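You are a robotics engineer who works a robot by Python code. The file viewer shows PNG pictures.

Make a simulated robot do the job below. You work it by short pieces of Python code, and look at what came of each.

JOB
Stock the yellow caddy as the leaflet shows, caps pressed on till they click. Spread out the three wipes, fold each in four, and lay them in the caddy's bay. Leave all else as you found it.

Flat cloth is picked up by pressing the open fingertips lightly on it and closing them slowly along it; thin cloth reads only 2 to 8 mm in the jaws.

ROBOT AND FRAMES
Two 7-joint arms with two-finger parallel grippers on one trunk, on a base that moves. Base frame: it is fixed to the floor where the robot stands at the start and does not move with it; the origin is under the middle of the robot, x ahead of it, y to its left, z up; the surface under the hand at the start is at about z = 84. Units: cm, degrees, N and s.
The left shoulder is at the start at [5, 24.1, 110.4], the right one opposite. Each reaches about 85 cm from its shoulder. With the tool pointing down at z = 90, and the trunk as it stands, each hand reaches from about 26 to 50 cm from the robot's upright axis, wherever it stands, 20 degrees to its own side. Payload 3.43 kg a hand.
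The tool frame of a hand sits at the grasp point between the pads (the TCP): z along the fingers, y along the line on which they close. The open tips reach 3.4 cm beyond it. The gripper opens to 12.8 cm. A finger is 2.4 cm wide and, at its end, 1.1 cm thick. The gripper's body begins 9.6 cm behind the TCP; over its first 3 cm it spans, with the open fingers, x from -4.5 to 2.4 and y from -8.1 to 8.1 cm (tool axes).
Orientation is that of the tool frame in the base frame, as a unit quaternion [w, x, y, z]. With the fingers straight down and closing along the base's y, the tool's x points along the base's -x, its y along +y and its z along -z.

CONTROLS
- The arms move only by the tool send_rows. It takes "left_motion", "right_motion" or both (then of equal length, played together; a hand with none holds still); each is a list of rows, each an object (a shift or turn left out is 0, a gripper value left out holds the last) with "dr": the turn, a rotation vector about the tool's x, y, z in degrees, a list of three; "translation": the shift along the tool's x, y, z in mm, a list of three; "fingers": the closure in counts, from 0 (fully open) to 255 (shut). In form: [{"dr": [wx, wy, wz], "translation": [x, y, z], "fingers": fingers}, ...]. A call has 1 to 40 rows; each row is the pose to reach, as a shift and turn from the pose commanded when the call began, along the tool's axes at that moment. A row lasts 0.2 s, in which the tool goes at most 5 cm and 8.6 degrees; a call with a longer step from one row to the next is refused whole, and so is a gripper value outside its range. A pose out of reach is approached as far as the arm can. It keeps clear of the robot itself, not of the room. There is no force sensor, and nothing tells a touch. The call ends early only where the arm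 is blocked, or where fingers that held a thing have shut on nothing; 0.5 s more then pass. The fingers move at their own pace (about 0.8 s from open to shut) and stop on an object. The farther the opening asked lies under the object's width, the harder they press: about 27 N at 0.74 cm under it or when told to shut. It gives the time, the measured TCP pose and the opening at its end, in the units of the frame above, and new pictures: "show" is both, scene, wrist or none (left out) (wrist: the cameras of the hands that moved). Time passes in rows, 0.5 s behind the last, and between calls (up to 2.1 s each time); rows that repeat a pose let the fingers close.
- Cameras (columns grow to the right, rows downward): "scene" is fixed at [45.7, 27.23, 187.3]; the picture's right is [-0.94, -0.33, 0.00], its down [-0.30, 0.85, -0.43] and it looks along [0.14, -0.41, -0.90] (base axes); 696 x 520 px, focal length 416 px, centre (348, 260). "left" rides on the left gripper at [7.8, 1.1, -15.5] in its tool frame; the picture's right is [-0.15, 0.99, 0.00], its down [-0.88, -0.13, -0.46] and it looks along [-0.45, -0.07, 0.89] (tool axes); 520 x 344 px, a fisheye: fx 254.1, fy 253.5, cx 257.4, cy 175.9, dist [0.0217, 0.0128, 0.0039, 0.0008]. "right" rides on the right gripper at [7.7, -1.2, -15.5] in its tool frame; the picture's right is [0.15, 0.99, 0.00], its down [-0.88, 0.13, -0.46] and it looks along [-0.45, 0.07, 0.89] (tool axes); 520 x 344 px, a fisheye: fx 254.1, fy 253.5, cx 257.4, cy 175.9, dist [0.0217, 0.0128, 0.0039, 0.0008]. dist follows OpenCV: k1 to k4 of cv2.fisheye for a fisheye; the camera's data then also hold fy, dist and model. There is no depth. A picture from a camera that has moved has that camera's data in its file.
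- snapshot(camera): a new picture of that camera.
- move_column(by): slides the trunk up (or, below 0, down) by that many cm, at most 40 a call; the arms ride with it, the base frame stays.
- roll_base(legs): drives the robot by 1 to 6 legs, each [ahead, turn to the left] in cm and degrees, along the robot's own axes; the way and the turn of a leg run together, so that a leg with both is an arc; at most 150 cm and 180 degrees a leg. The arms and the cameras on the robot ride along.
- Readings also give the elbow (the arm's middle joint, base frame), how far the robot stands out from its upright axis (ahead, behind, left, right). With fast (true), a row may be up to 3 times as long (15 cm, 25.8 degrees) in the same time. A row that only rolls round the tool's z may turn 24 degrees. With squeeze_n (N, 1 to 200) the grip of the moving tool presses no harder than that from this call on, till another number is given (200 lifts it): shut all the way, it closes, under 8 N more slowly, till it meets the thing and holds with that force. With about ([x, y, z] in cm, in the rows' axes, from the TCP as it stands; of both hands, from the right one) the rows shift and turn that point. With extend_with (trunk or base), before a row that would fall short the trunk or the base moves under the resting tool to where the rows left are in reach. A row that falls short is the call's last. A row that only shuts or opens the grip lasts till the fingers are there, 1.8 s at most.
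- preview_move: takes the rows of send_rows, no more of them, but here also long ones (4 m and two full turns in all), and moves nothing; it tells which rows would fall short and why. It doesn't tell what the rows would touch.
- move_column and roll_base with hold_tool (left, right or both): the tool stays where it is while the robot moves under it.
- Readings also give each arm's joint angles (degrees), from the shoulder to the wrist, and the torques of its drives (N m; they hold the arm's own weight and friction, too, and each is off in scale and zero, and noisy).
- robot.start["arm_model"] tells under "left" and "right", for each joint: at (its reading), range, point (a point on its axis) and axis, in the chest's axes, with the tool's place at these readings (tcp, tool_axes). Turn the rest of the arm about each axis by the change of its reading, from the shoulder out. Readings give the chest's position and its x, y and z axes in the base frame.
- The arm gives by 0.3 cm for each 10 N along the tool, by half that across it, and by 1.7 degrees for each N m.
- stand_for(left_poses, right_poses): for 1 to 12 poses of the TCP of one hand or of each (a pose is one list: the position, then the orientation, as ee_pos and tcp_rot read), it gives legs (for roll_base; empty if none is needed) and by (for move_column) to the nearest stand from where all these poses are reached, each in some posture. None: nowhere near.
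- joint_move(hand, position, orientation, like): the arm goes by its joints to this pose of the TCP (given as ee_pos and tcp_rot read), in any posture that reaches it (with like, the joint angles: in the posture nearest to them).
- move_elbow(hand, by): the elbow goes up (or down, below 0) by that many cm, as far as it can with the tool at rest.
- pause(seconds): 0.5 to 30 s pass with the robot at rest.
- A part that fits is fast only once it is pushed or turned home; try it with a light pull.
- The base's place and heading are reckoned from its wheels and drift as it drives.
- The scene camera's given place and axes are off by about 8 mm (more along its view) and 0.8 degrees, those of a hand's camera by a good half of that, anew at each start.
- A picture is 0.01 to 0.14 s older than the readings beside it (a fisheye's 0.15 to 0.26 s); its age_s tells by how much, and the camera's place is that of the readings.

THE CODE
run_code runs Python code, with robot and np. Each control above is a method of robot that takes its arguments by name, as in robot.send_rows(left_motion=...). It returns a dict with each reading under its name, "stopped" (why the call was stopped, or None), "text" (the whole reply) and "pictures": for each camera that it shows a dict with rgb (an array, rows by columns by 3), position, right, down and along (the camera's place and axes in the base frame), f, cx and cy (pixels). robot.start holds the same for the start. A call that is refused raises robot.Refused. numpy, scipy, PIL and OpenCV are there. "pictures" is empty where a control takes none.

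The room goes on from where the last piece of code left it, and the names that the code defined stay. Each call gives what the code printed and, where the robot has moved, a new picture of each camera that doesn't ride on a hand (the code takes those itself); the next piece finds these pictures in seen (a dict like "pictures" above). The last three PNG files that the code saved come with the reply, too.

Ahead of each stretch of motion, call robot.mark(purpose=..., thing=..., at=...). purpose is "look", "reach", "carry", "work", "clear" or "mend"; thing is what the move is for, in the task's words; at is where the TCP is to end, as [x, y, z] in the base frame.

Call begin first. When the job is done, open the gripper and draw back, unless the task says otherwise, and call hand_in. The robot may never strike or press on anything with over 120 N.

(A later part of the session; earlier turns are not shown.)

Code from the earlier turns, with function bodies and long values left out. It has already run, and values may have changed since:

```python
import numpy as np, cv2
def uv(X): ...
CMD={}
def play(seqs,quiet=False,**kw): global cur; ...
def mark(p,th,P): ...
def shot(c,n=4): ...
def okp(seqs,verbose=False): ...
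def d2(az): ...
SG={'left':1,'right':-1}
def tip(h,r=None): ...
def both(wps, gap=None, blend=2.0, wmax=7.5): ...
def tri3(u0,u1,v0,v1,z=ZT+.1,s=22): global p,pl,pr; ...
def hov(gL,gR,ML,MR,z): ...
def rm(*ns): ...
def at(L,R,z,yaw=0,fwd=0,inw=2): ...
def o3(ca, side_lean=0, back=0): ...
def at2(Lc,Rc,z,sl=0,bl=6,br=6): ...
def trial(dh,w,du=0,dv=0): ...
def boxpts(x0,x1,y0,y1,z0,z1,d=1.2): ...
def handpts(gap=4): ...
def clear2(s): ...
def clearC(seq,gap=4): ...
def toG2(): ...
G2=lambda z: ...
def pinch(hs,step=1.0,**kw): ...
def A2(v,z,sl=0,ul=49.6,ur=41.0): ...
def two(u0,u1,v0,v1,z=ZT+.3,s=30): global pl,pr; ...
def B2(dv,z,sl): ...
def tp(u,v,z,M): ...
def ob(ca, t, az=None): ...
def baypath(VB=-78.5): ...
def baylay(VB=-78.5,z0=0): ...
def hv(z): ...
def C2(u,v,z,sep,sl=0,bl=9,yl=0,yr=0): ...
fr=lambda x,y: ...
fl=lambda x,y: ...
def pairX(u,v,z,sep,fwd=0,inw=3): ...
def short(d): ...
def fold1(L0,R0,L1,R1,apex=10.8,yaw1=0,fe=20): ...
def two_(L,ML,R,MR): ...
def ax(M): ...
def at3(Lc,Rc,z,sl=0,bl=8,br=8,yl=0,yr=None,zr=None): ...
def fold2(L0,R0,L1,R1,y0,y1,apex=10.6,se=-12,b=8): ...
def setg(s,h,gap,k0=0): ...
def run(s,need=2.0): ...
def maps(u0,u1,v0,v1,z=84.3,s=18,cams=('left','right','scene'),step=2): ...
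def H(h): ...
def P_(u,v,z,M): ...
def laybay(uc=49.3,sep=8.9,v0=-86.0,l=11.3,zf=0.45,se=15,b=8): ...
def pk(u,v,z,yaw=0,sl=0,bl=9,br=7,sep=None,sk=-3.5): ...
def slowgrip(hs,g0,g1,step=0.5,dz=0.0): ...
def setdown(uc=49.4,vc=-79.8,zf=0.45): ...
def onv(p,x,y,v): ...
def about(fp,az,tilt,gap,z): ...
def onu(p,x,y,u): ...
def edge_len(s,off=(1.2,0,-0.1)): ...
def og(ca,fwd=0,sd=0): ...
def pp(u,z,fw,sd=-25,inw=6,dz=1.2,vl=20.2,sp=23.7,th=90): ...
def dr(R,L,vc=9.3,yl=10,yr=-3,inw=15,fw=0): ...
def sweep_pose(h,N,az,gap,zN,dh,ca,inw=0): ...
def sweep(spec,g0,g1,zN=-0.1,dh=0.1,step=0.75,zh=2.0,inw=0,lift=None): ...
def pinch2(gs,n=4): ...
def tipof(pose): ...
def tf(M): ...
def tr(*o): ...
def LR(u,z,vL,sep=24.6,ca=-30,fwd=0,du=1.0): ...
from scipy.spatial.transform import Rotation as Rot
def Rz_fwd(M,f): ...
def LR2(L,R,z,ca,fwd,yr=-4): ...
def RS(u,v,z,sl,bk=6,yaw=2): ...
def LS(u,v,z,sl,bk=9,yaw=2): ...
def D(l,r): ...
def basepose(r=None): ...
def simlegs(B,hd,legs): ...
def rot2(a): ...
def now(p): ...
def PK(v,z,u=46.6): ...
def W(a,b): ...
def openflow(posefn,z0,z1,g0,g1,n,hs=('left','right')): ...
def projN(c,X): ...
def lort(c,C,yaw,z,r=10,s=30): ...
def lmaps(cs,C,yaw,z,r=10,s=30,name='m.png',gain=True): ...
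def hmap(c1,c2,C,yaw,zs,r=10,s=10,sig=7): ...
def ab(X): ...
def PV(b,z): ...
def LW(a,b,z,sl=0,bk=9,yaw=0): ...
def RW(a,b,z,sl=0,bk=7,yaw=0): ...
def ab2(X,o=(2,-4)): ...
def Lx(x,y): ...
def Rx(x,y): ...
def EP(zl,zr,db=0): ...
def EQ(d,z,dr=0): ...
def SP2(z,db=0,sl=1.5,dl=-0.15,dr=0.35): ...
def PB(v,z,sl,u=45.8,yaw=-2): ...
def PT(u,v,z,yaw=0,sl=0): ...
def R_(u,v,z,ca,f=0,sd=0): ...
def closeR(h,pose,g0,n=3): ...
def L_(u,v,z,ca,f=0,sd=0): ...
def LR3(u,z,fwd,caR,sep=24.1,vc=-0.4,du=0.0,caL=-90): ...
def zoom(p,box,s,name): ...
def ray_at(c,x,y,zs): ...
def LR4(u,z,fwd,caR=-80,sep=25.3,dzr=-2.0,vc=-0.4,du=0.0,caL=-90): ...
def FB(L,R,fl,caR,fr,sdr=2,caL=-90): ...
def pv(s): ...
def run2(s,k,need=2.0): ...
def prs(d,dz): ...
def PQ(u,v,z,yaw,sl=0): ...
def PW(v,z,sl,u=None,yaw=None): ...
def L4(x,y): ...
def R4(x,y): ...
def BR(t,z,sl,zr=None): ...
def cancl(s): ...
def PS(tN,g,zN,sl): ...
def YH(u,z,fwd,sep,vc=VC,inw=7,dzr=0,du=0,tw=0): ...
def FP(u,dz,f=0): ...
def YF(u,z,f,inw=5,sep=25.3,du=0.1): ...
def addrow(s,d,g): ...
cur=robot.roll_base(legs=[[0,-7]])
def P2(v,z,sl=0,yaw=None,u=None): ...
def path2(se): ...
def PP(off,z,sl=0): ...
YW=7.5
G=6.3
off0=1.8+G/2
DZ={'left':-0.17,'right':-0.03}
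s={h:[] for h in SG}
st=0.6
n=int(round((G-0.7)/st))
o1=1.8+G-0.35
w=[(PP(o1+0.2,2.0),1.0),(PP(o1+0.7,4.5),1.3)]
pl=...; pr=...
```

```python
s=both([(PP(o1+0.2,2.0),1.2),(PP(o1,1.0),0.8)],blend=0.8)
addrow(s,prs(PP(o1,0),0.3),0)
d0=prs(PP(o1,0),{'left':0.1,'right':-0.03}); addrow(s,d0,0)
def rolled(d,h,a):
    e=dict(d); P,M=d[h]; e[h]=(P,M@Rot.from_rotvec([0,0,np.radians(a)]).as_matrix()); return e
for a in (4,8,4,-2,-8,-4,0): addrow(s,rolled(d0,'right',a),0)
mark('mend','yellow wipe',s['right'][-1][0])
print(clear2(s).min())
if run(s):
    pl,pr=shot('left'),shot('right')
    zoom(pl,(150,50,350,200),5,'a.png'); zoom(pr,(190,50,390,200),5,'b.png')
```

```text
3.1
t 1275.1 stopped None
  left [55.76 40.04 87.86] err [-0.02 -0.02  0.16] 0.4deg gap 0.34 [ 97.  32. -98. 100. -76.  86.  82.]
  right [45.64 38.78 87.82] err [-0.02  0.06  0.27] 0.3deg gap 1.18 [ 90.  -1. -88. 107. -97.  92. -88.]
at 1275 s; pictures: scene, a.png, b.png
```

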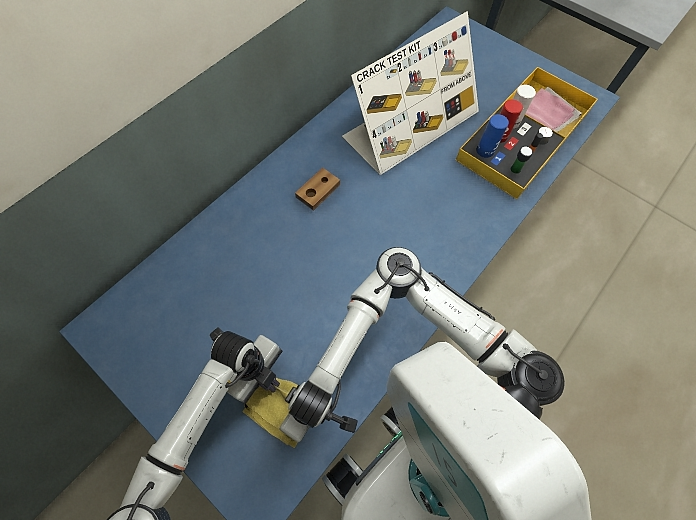

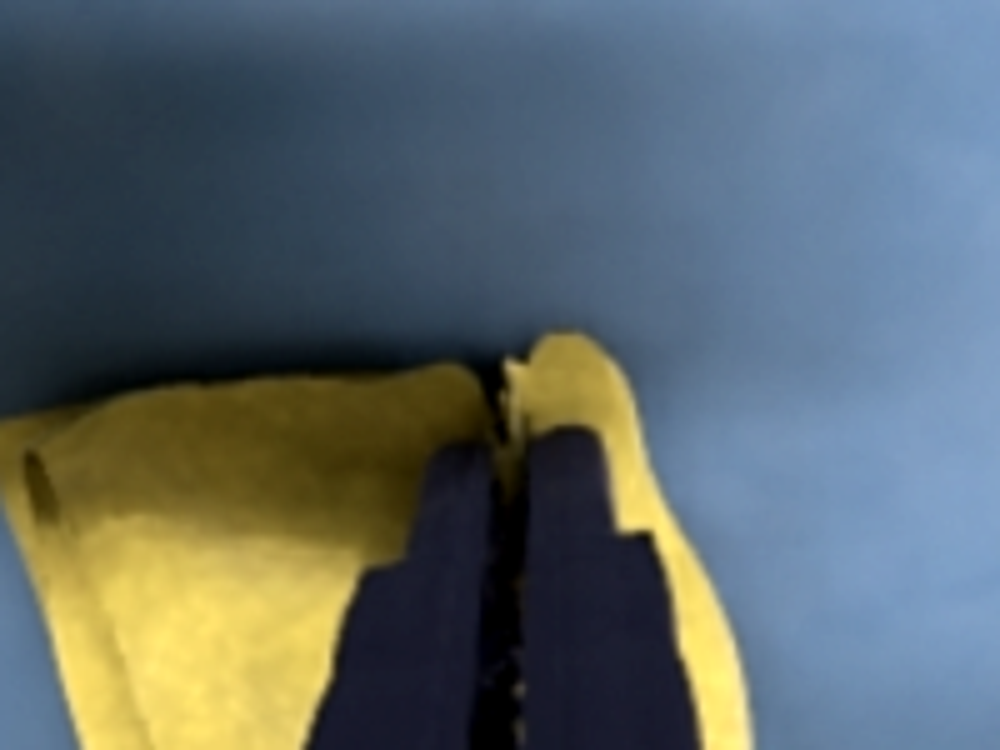

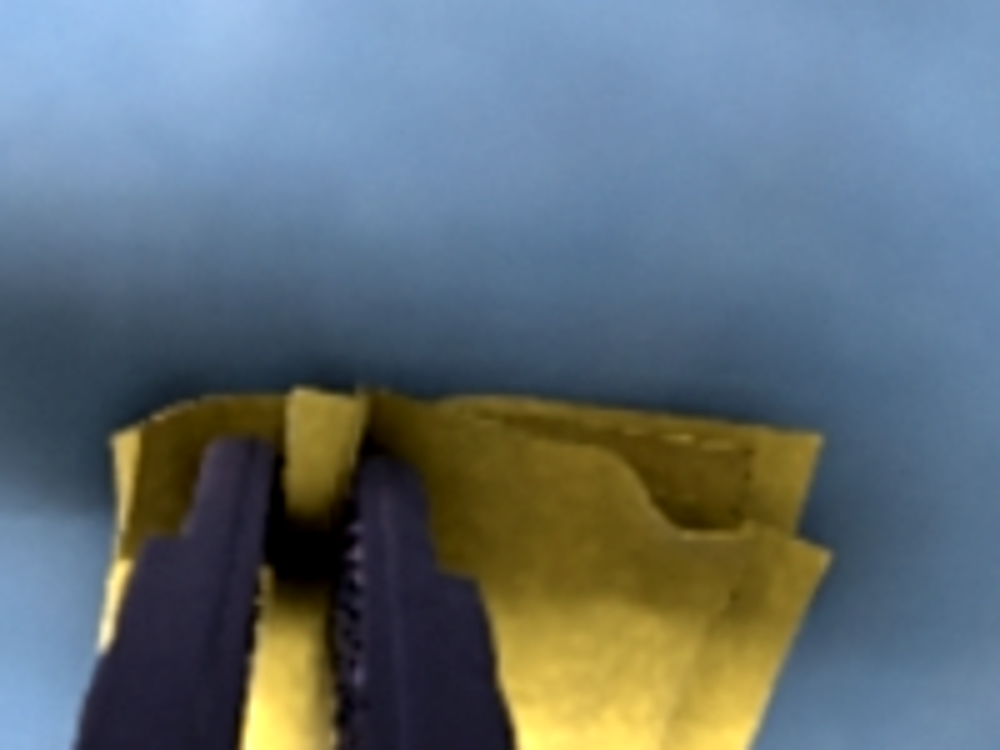

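```python
dL=(CMD['left'][0].copy(),CMD['left'][1].copy())
def RP(offc,g,dz,sl):
    z=dz+0.17+(g/2+1.1)*np.sin(np.radians(abs(sl)))
    d=PP(offc,z,sl); d['left']=dL; return d
oo=o1-0.59
s={h:[] for h in SG}
for g,gc,dz,sl in [(1.18,1.5,0.0,6),(1.4,1.9,0.0,13),(1.9,2.5,0.0,14),(2.5,2.6,0.0,13),(2.6,2.6,0.0,6),(2.6,2.6,-0.05,0)]:
    addrow(s,RP(oo+g/2,g,dz,sl),{'left':0,'right':gc})
print(clear2(s).min())
if run(s):
    pl,pr=shot('left'),shot('right')
    zoom(pr,(190,50,390,200),5,'b.png'); maps(38,62,26,54,z=84.5,s=20,cams=('left','right'))
```

```text
3.7
t 1276.7 stopped None
  left [55.76 40.03 87.86] err [-0.01 -0.03  0.16] 0.4deg gap 0.34 [ 97.  32. -98. 100. -76.  86.  82.]
  right [45.53 39.42 87.82] err [-0.03 -0.01  0.28] 0.3deg gap 2.58 [ 90.  -2. -89. 106. -97.  92. -87.]
at 1277 s; pictures: scene, b.png, abc.png
```

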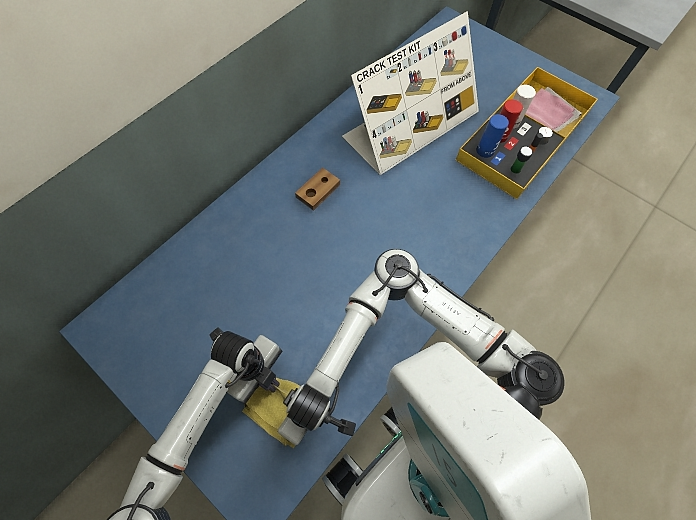

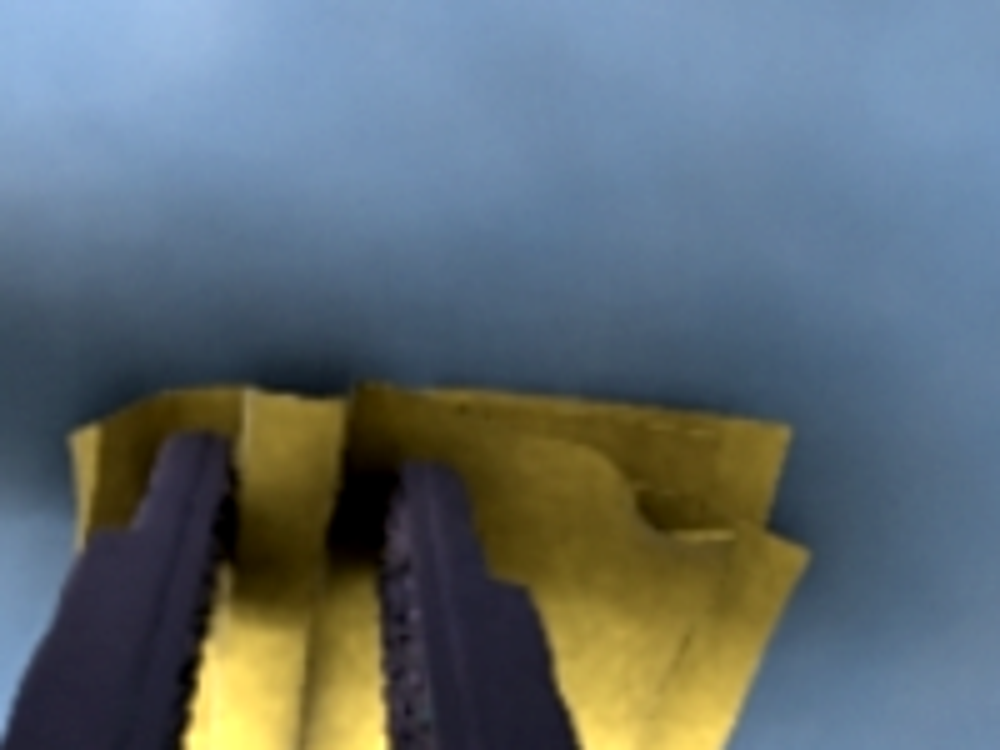

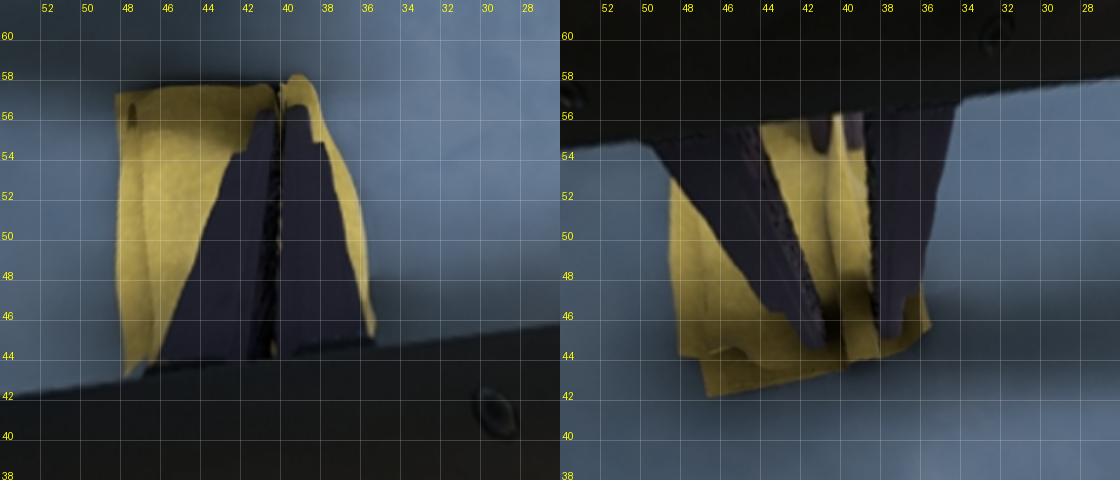

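```python
s={h:[] for h in SG}
for gp,gc in [(2.6,2.0),(2.3,1.4),(1.7,0.8),(1.1,0),(0.6,0),(0.55,0)]:
    addrow(s,RP(oo+2.6-gp/2,0,-0.05,0),{'left':0,'right':gc})
if okp(s):
    try: play(s)
    except RuntimeError as e: print(e)
    pl,pr=shot('left'),shot('right')
    zoom(pr,(190,50,390,200),5,'b.png'); maps(38,62,26,54,z=84.5,s=20,cams=('left','right'))
```

```text
t 1278.6 stopped None
  left [55.76 40.04 87.86] err [-0.02 -0.02  0.16] 0.4deg gap 0.34 [ 97.  32. -98. 100. -76.  86.  82.]
  right [45.5  40.31 87.83] err [ 0.07 -0.13  0.29] 0.1deg gap 1.18 [ 90.  -4. -89. 104. -97.  92. -87.]
at 1279 s; pictures: scene, b.png, abc.png
```

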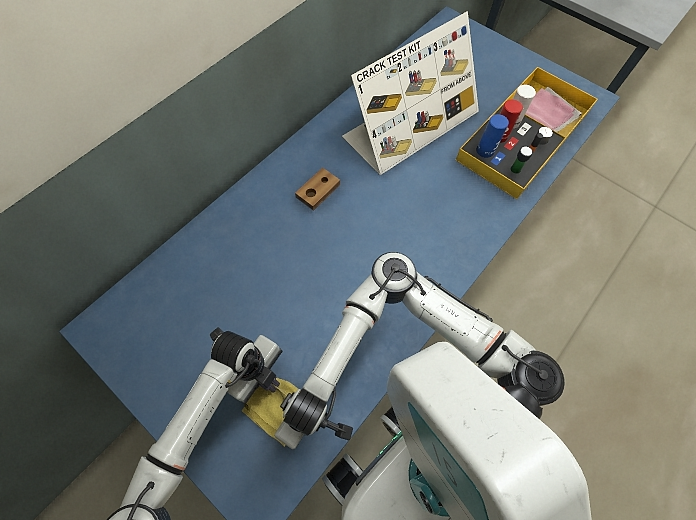

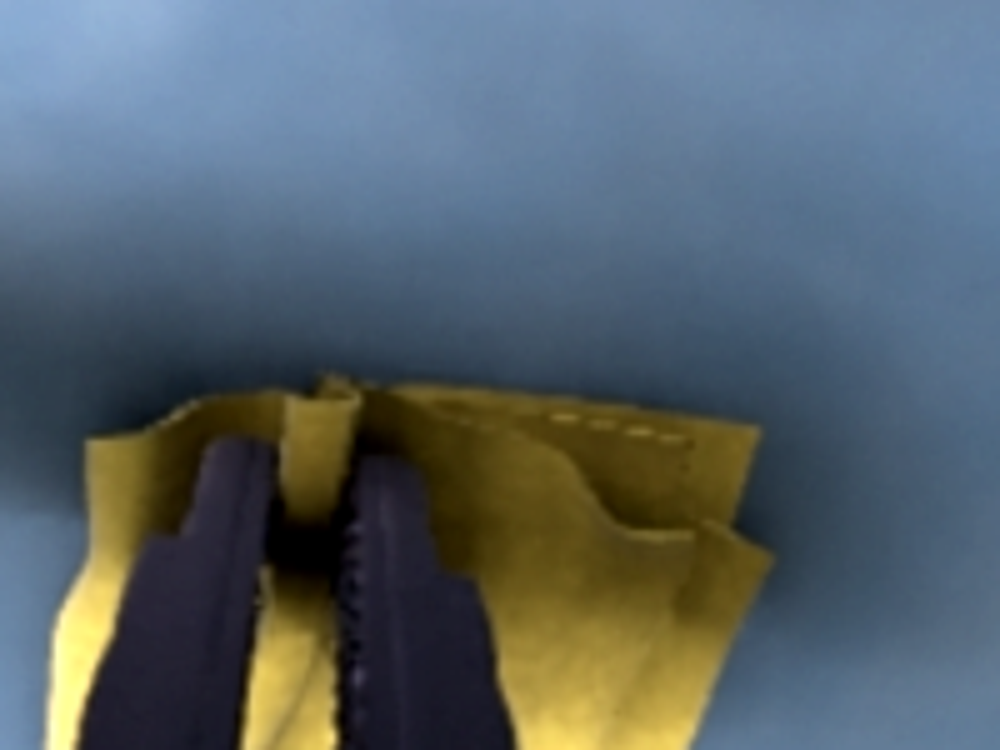

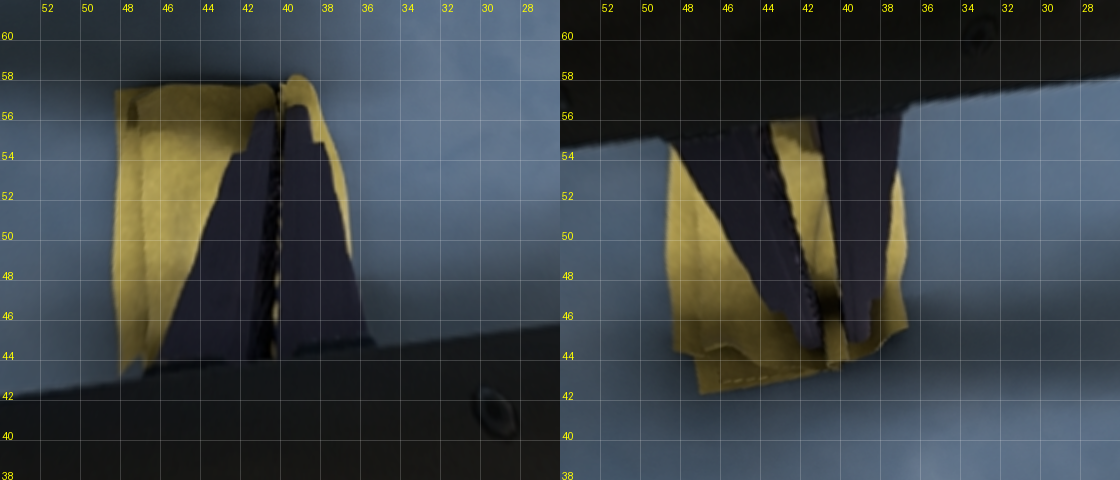

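```python
IL=o1+0.17; IR=oo+2.33+0.59      # inner finger faces
def TP2(gl,gr,dzl=-0.12,dzr=-0.05,k=0):
    return D(prs(PP(IL-gl/2+0.004*k,0),dzl)['left'],prs(PP(IR-gr/2+0.004*k,0),dzr)['right'])
s={h:[] for h in SG}; n=10
GL=np.linspace(0.34,6.4,n+1); GR=np.linspace(1.18,7.6,n+1)
for i in range(n+2):
    a=min(max(i-0.5,0),n); b=min(i+1,n)
    addrow(s,TP2(np.interp(a,range(n+1),GL),np.interp(a,range(n+1),GR),k=i%2),{'left':GL[b],'right':GR[b]})
mark('mend','yellow wipe',s['right'][-1][0])
if run(s):
    maps(38,62,26,54,z=84.5,s=20,cams=('left','right'))
    zoom(pl,(100,40,400,220),4,'a.png'); zoom(pr,(130,40,430,220),4,'b.png')
```

```text
t 1281.4 stopped None
  left [56.21 37.13 87.69] err [0.04 0.08 0.21] 0.6deg gap 6.44 [ 97.  26. -98.  95. -75.  86.  82.]
  right [45.82 37.43 87.78] err [-0.03  0.16  0.25] 0.6deg gap 7.62 [ 90.   2. -89. 109. -97.  91. -88.]
at 1281 s; pictures: scene, abc.png, a.png, b.png
```

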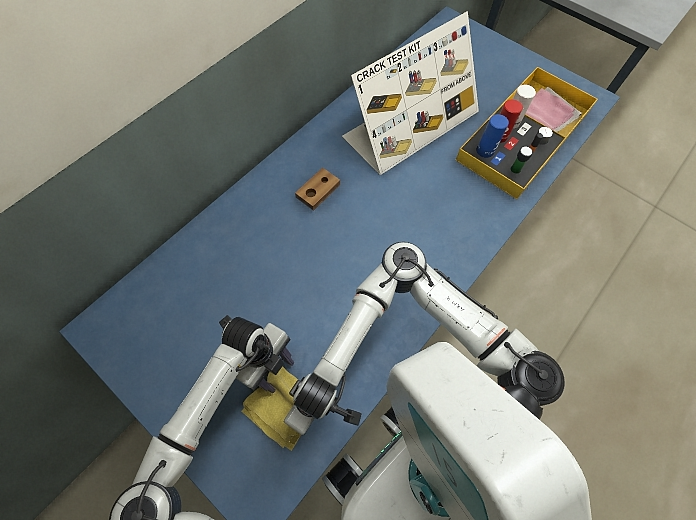

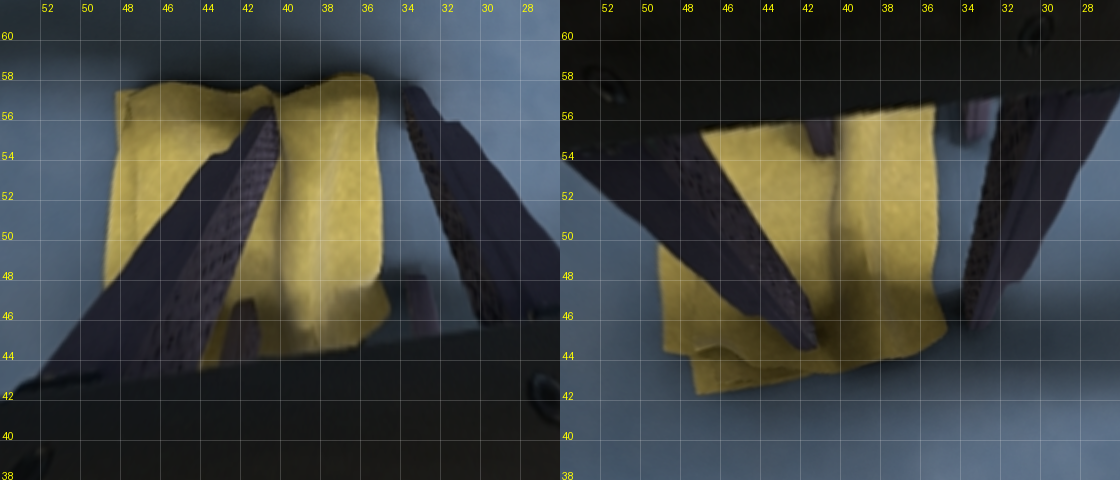

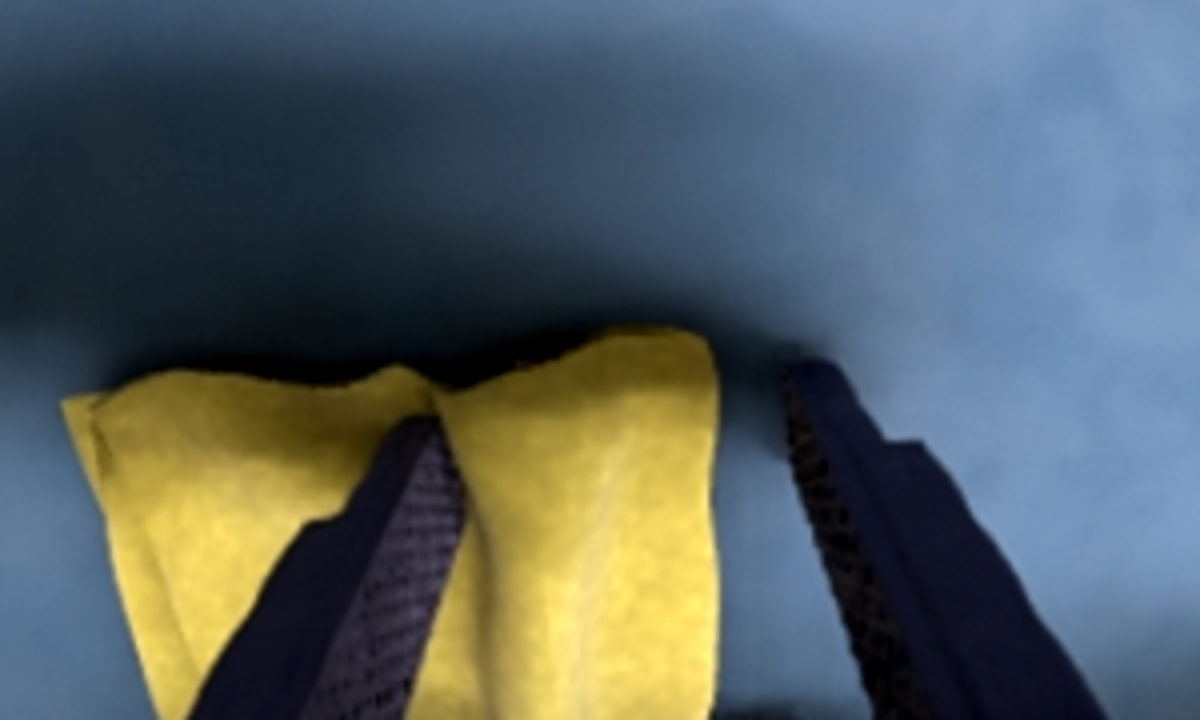

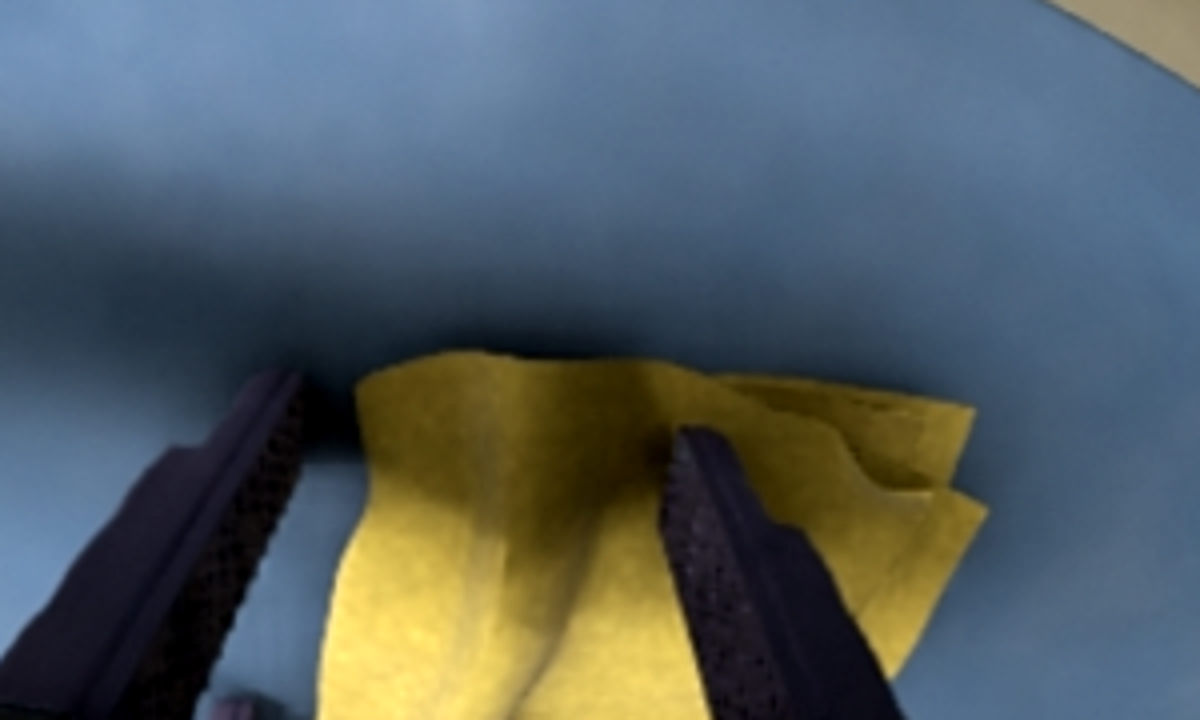

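```python
def TP3(gl,gr,k=0,dzl=-0.17,dzr=-0.05):
    out={}
    for h,I,g,dz in (('left',IL,gl,dzl),('right',IR,gr,dzr)):
        sl=min(np.degrees(np.arcsin(0.22/(g+1.1))),4.0)
        out[h]=PP(I-g/2+0.004*k,dz+0.18-(g/2+0.3)*np.sin(np.radians(sl)),sl)[h]
    return out
s={h:[] for h in SG}; n=11
GL=np.linspace(6.4,0.5,n+1); GR=np.linspace(7.6,0.6,n+1)
for i in range(n+2):
    a=min(max(i-0.7,0),n); b=min(i+1,n)
    addrow(s,TP3(np.interp(a,range(n+1),GL),np.interp(a,range(n+1),GR),k=i%2),{'left':GL[b] if GL[b]>0.8 else 0,'right':GR[b] if GR[b]>0.8 else 0})
mark('reach','yellow wipe',s['right'][-1][0])
print([round(r[0][2],2) for r in s['right']])
if okp(s):
    try: play(s)
    except RuntimeError as e: print(e)
    maps(38,62,26,54,z=84.5,s=20,cams=('left','right'))
    zoom(pl,(130,60,400,220),4,'a.png'); zoom(pr,(130,60,400,220),4,'b.png')
```

```text
[np.float64(87.44), np.float64(87.44), np.float64(87.44), np.float64(87.44), np.float64(87.44), np.float64(87.44), np.float64(87.44), np.float64(87.44), np.float64(87.44), np.float64(87.44), np.float64(87.45), np.float64(87.48), np.float64(87.49)]
t 1284.3 stopped None
  left [55.78 39.59 87.69] err [-0.   -0.15  0.31] 0.4deg gap 0.48 [ 98.  28. -99.  97. -75.  89.  83.]
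  right [45.46 40.42 87.77] err [ 0.07 -0.08  0.28] 0.2deg gap 1.12 [ 89.  -1. -88. 107. -99.  88. -87.]
at 1284 s; pictures: scene, abc.png, a.png, b.png
```

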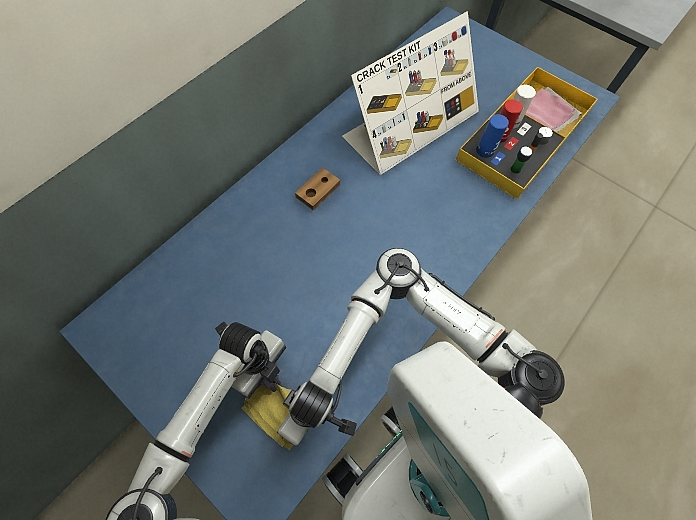

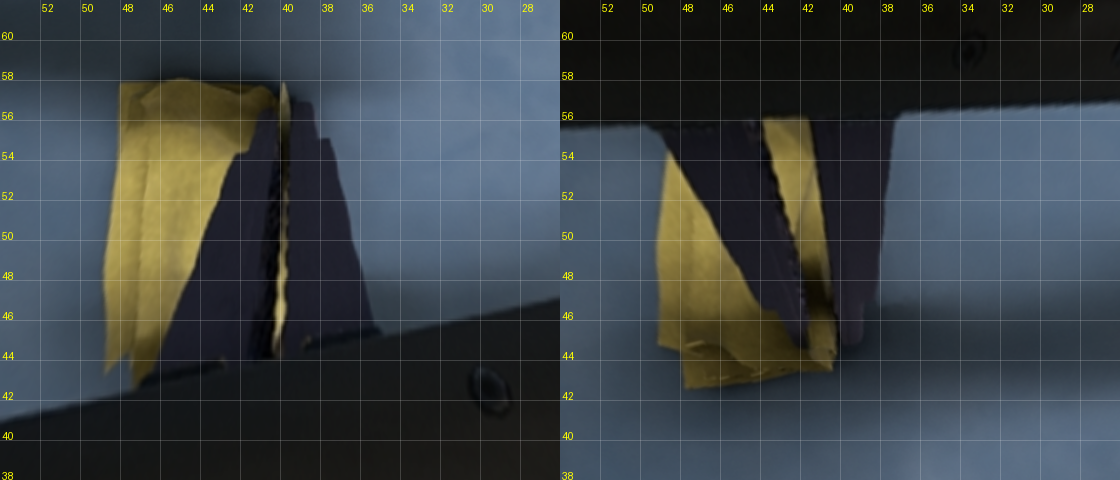

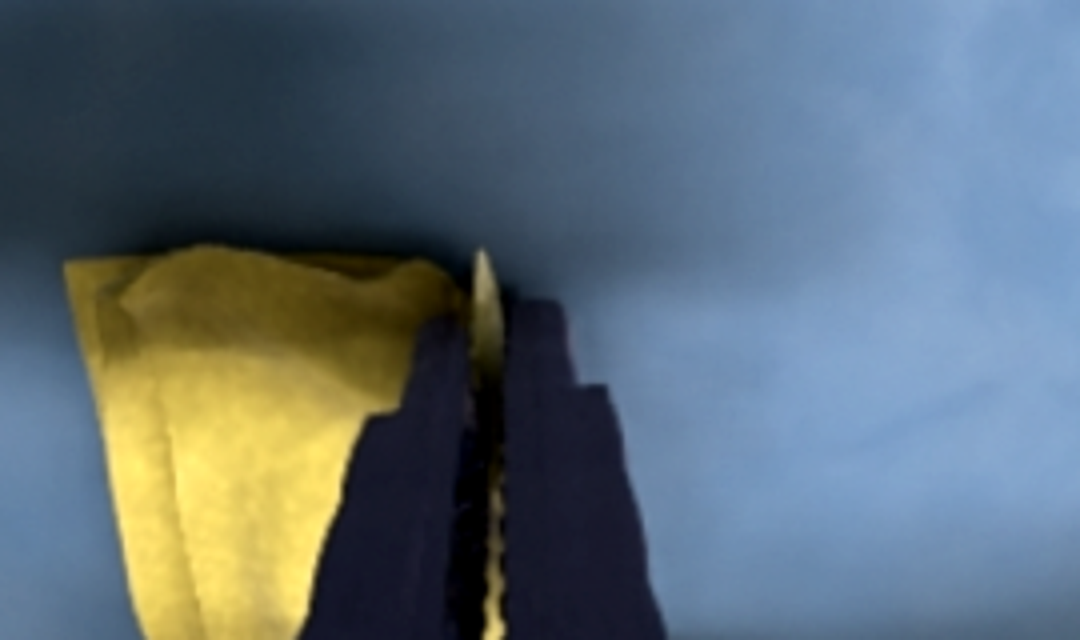

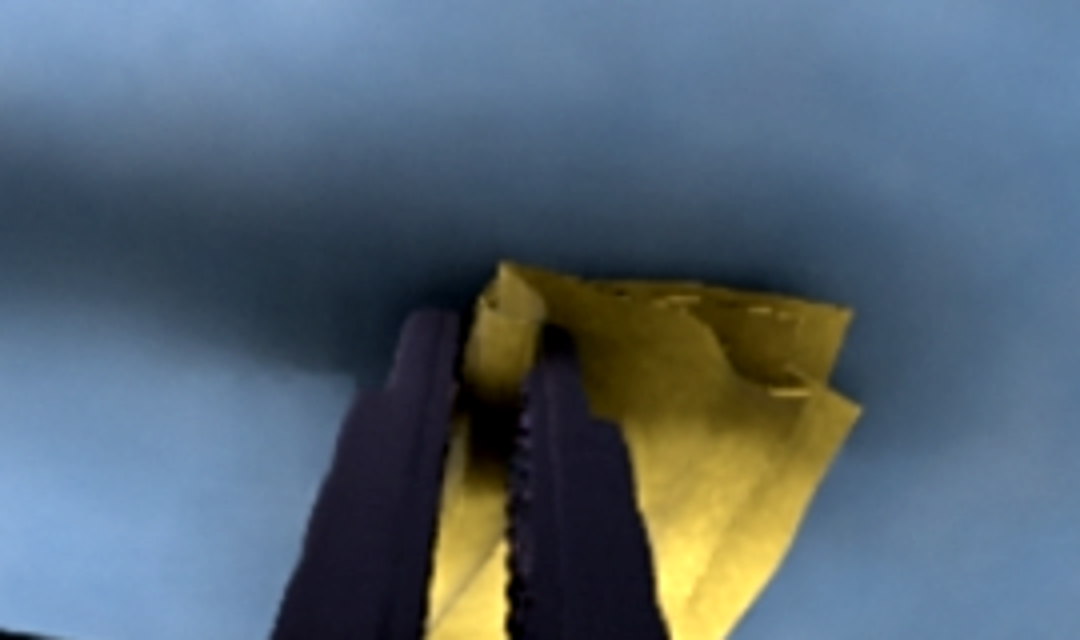

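```python
def TP4(do,z,sl=0):
    return D(PP(IL-0.25+do,z,sl)['left'],PP(IR-0.3+do,z,sl)['right'])
w=[(TP4(0.2,2.0,3),1.0),(TP4(0.9,5.0,0),1.3)]
mark('carry','yellow wipe',w[-1][0]['left'][0])
if run(both(w)):
    pl,pr,ps=shot('left'),shot('right'),shot('scene')
    zoom(pl,(150,50,350,200),5,'a.png'); zoom(pr,(190,50,390,200),5,'b.png'); zoom(ps,(225,360,325,460),9,'c.png')
```

```text
t 1286.1 stopped None
  left [55.68 40.8  92.45] err [ 0.01 -0.07  0.04] 0.3deg gap 0.45 [102.  33. -95. 100. -71.  91.  81.]
  right [45.29 41.67 92.44] err [0.01 0.04 0.02] 0.2deg gap 1.09 [ 95.  -6. -84. 101. -92.  95. -87.]
at 1286 s; pictures: scene, a.png, b.png, c.png
```

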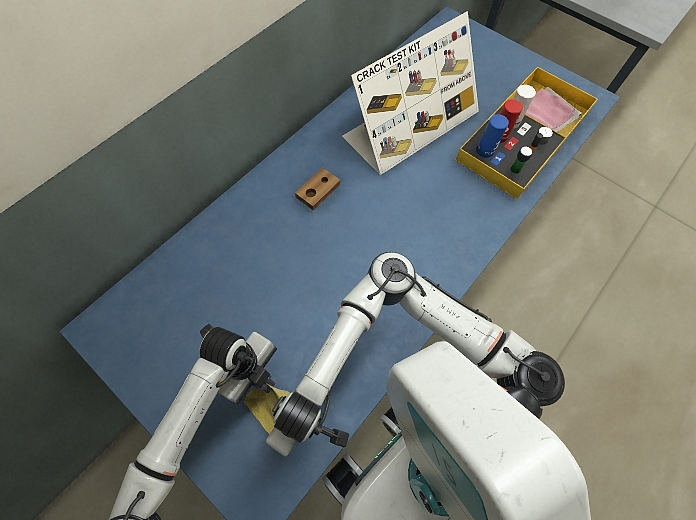

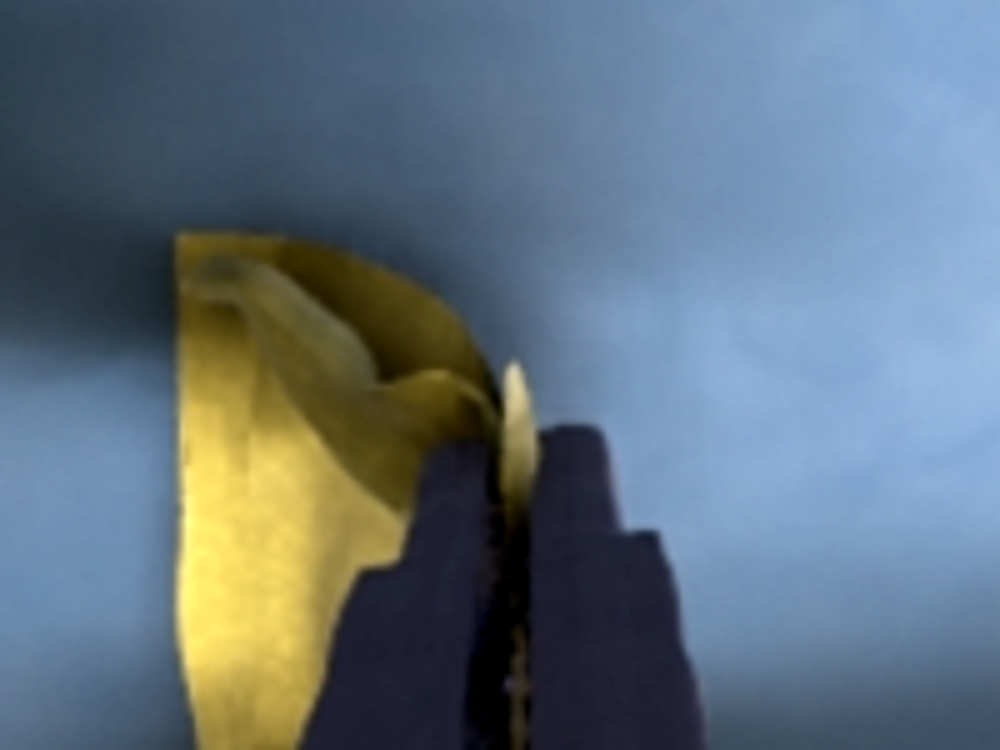

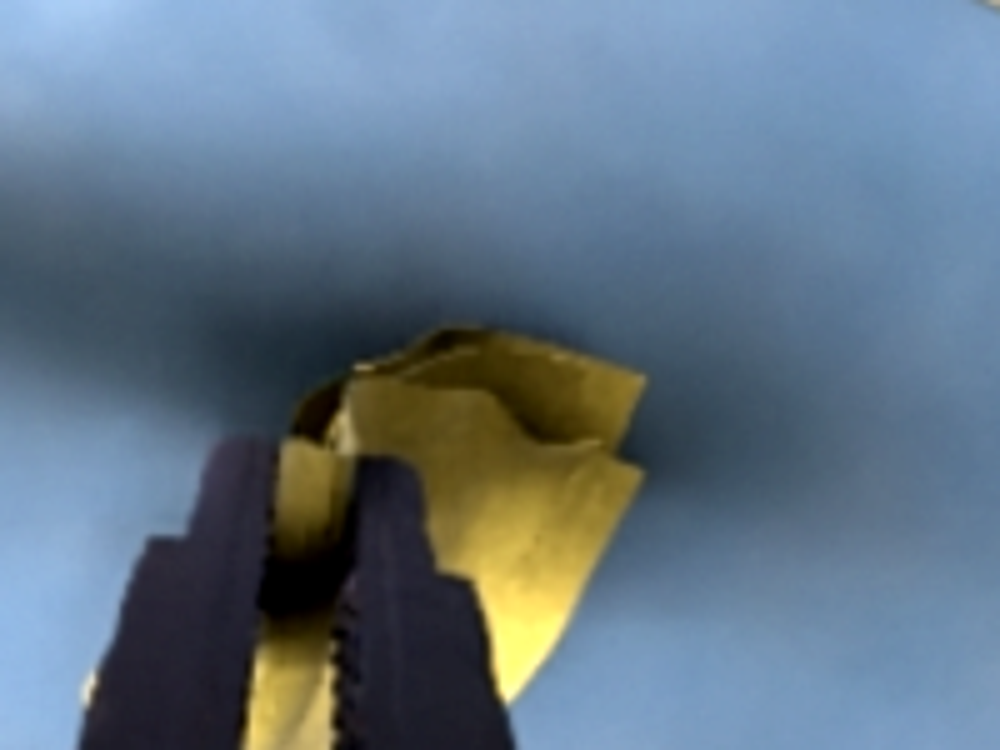

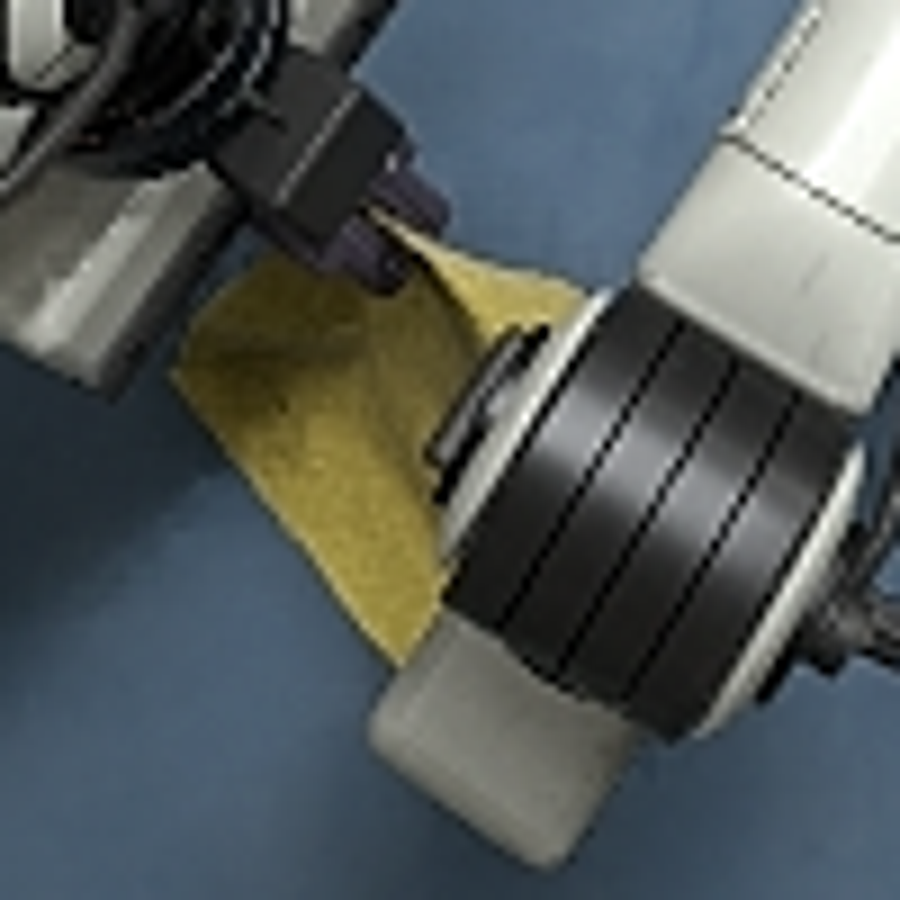

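```python
s=both([(TP4(0.9,11.5,0),1.6)],blend=1.0)
mark('carry','yellow wipe',s['left'][-1][0])
if run(s):
    pl=shot('left');pr=shot('right');ps=shot('scene')
    from PIL import Image
    a=Image.fromarray(pl['rgb'].astype('uint8')).resize((1040,688),Image.LANCZOS);b=Image.fromarray(pr['rgb'].astype('uint8')).resize((1040,688),Image.LANCZOS)
    im=Image.new('RGB',(1040,1376));im.paste(a,(0,0));im.paste(b,(0,688));im.save('w.png')
    print(cur['left_finger_gap'],cur['right_finger_gap'])
```

```text
t 1287.6 stopped None
  left [55.63 40.84 98.94] err [-0.04 -0.03  0.03] 0.3deg gap 0.45 [107.  32. -91.  97. -65.  98.  81.]
  right [45.25 41.6  98.88] err [-0.02 -0.03 -0.04] 0.2deg gap 1.09 [103.  -6. -78.  98. -84.  98. -89.]
0.45 1.09
at 1288 s; pictures: scene, w.png
```

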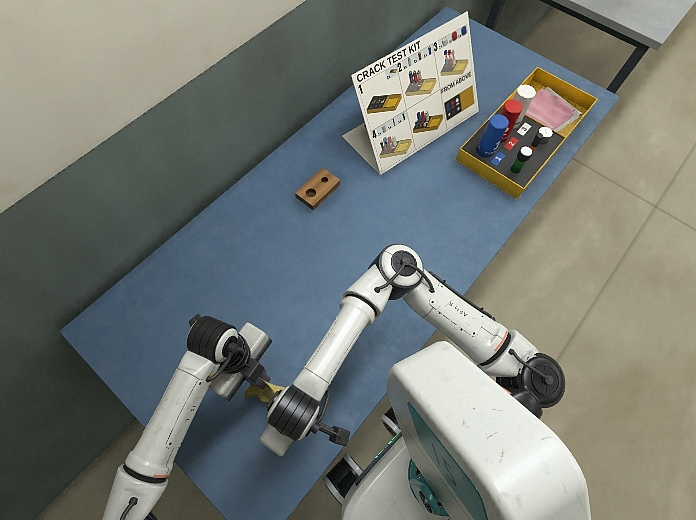

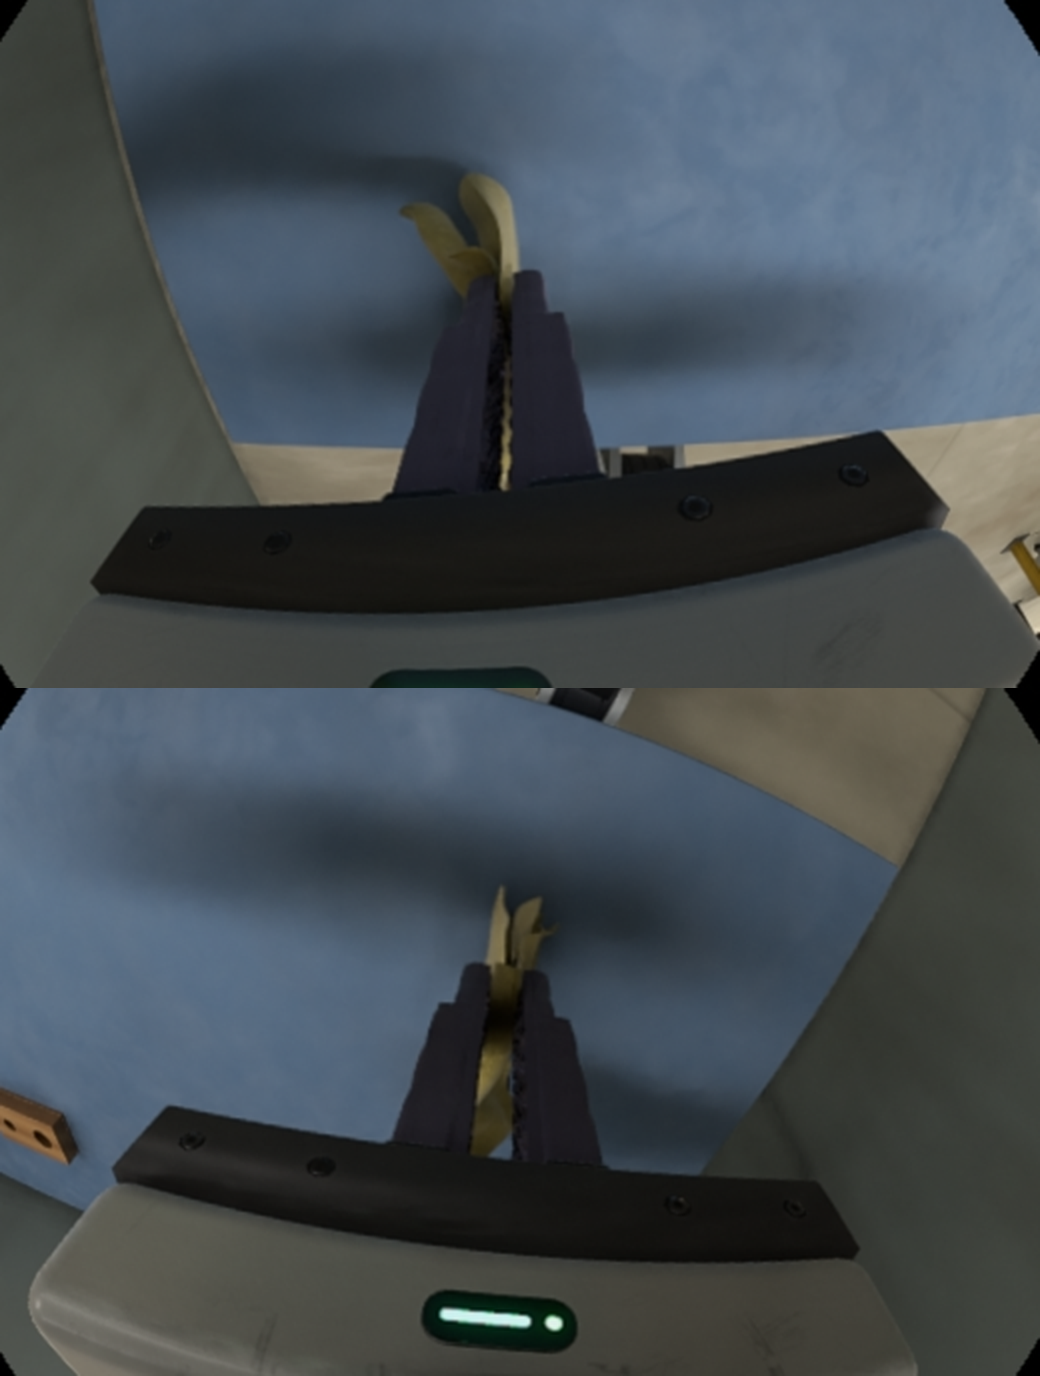

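```python
def crop(p,box,s,g=0.6):
    a=p['rgb'].astype(float)/255; a=(a**g*255).astype('uint8')
    im=Image.fromarray(a).crop(box); return im.resize((int((box[2]-box[0])*s),int((box[3]-box[1])*s)),Image.BICUBIC)
A=crop(pl,(170,60,320,260),4);B=crop(pr,(180,70,330,270),4);C=crop(ps,(220,350,310,430),7)
im=Image.new('RGB',(1830,800));im.paste(A,(0,0));im.paste(B,(600,0));im.paste(C,(1200,0));im.save('w.png')
print(tip('left'),uv(tip('left')),uv(tip('right')))
print(basepose())
```

```text
[55.1  40.78 95.58] [35.88 58.41 95.58] [26.85 55.72 95.51]
(array([12.46, 34.59]), np.float64(-7.16705966561759))
at 1288 s; pictures: w.png
```

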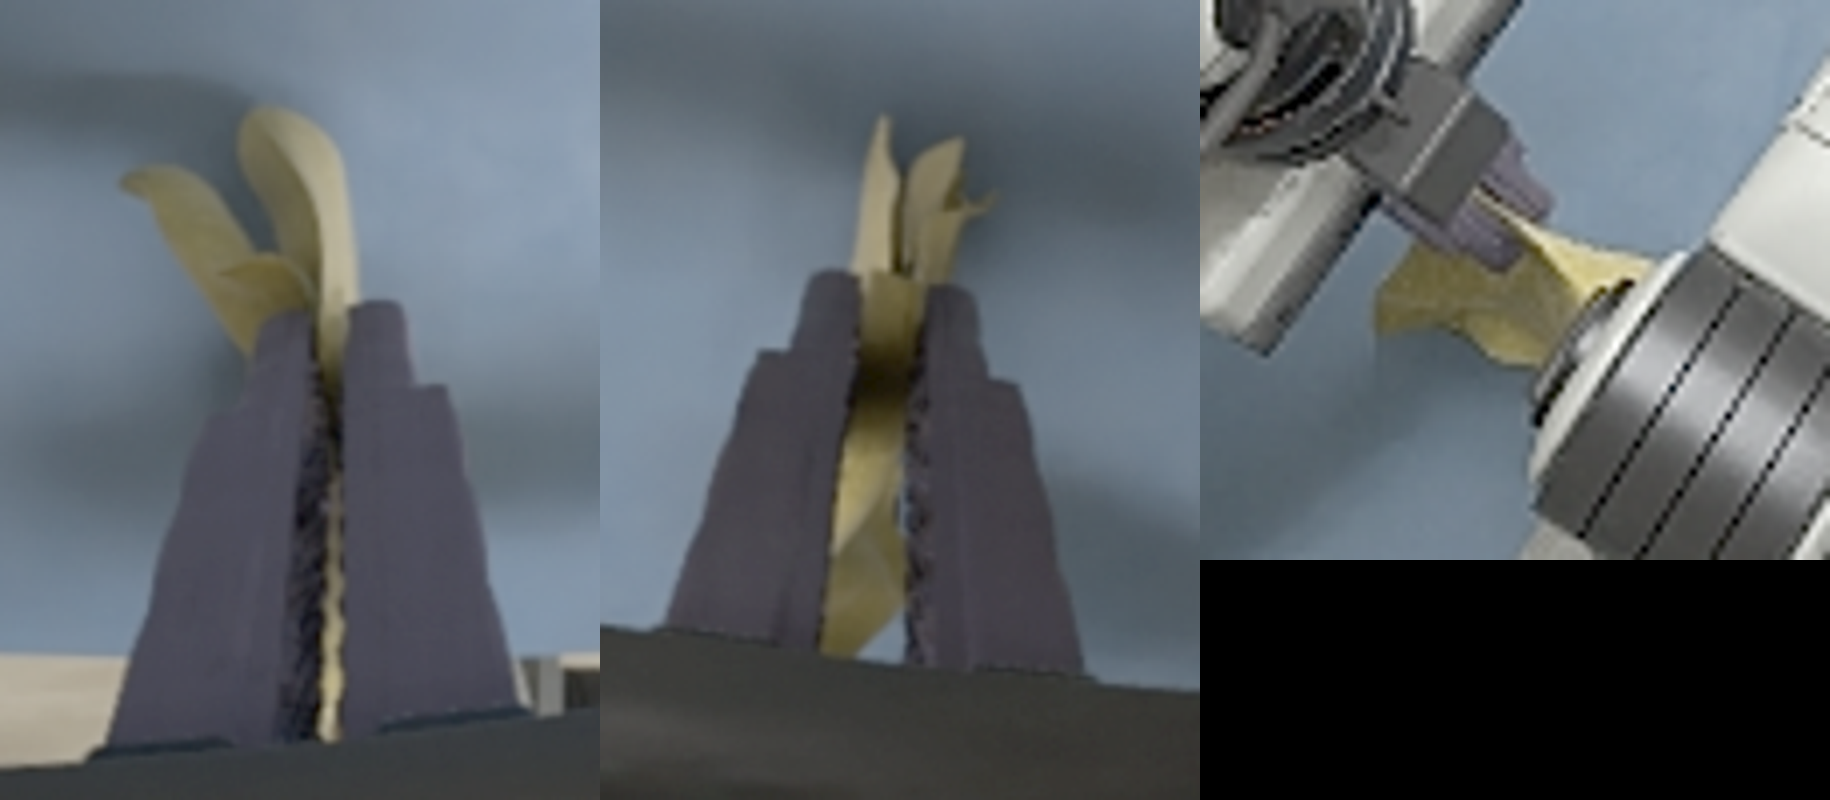

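```python
tl,tr=tip('left'),tip('right')
dd=tl[:2]-tr[:2]; SEPY=np.linalg.norm(dd); SKY=np.degrees(np.arctan2(dd[1],dd[0]))-7.5
print(tl,tr,SEPY,SKY)
def PY(u,v,z,yaw,sl=0,sk=None,sep=None): return pk(u,v,z,yaw,sl,9,8,sep=sep or SEPY,sk=SKY if sk is None else sk)
c0=(tl[:2]+tr[:2])/2
chk=PY(c0[0],c0[1],11.5,7.5)
print([np.round(chk[h][0]-CMD[h][0],2) for h in SG])
B,hd=basepose()
cc=B+50*d2(hd); print(cc)
for yr in (49,45,40):
    s=both([(PY((c0[0]+cc[0])/2,(c0[1]+cc[1])/2,17.5,(7.5+hd+yr)/2),2.5),(PY(cc[0],cc[1],20.5,hd+yr),2.5)],blend=3)
    print(yr,len(s['left']),okp(s),clear2(s).min())
for L in ([[0,-88],[70,0],[12,43.2]],[[0,-87.5],[70,0],[12,42.7]]):
    print(simlegs(B,hd,L))
```

```text
[55.1  40.78 95.58] [45.71 41.66 95.51] 9.426015655916647 -12.831258358827146
[array([-0.05,  0.  ,  0.  ]), array([-0.04, -0.02,  0.  ])]
[62.07 28.35]
49 12 True 3.7
45 12 True 3.7
40 12 True 3.8
(array([  9.47, -46.37]), np.float64(-51.96705966561758))
(array([ 10.13, -46.41]), np.float64(-51.96705966561758))
at 1288 s; pictures: scene
```

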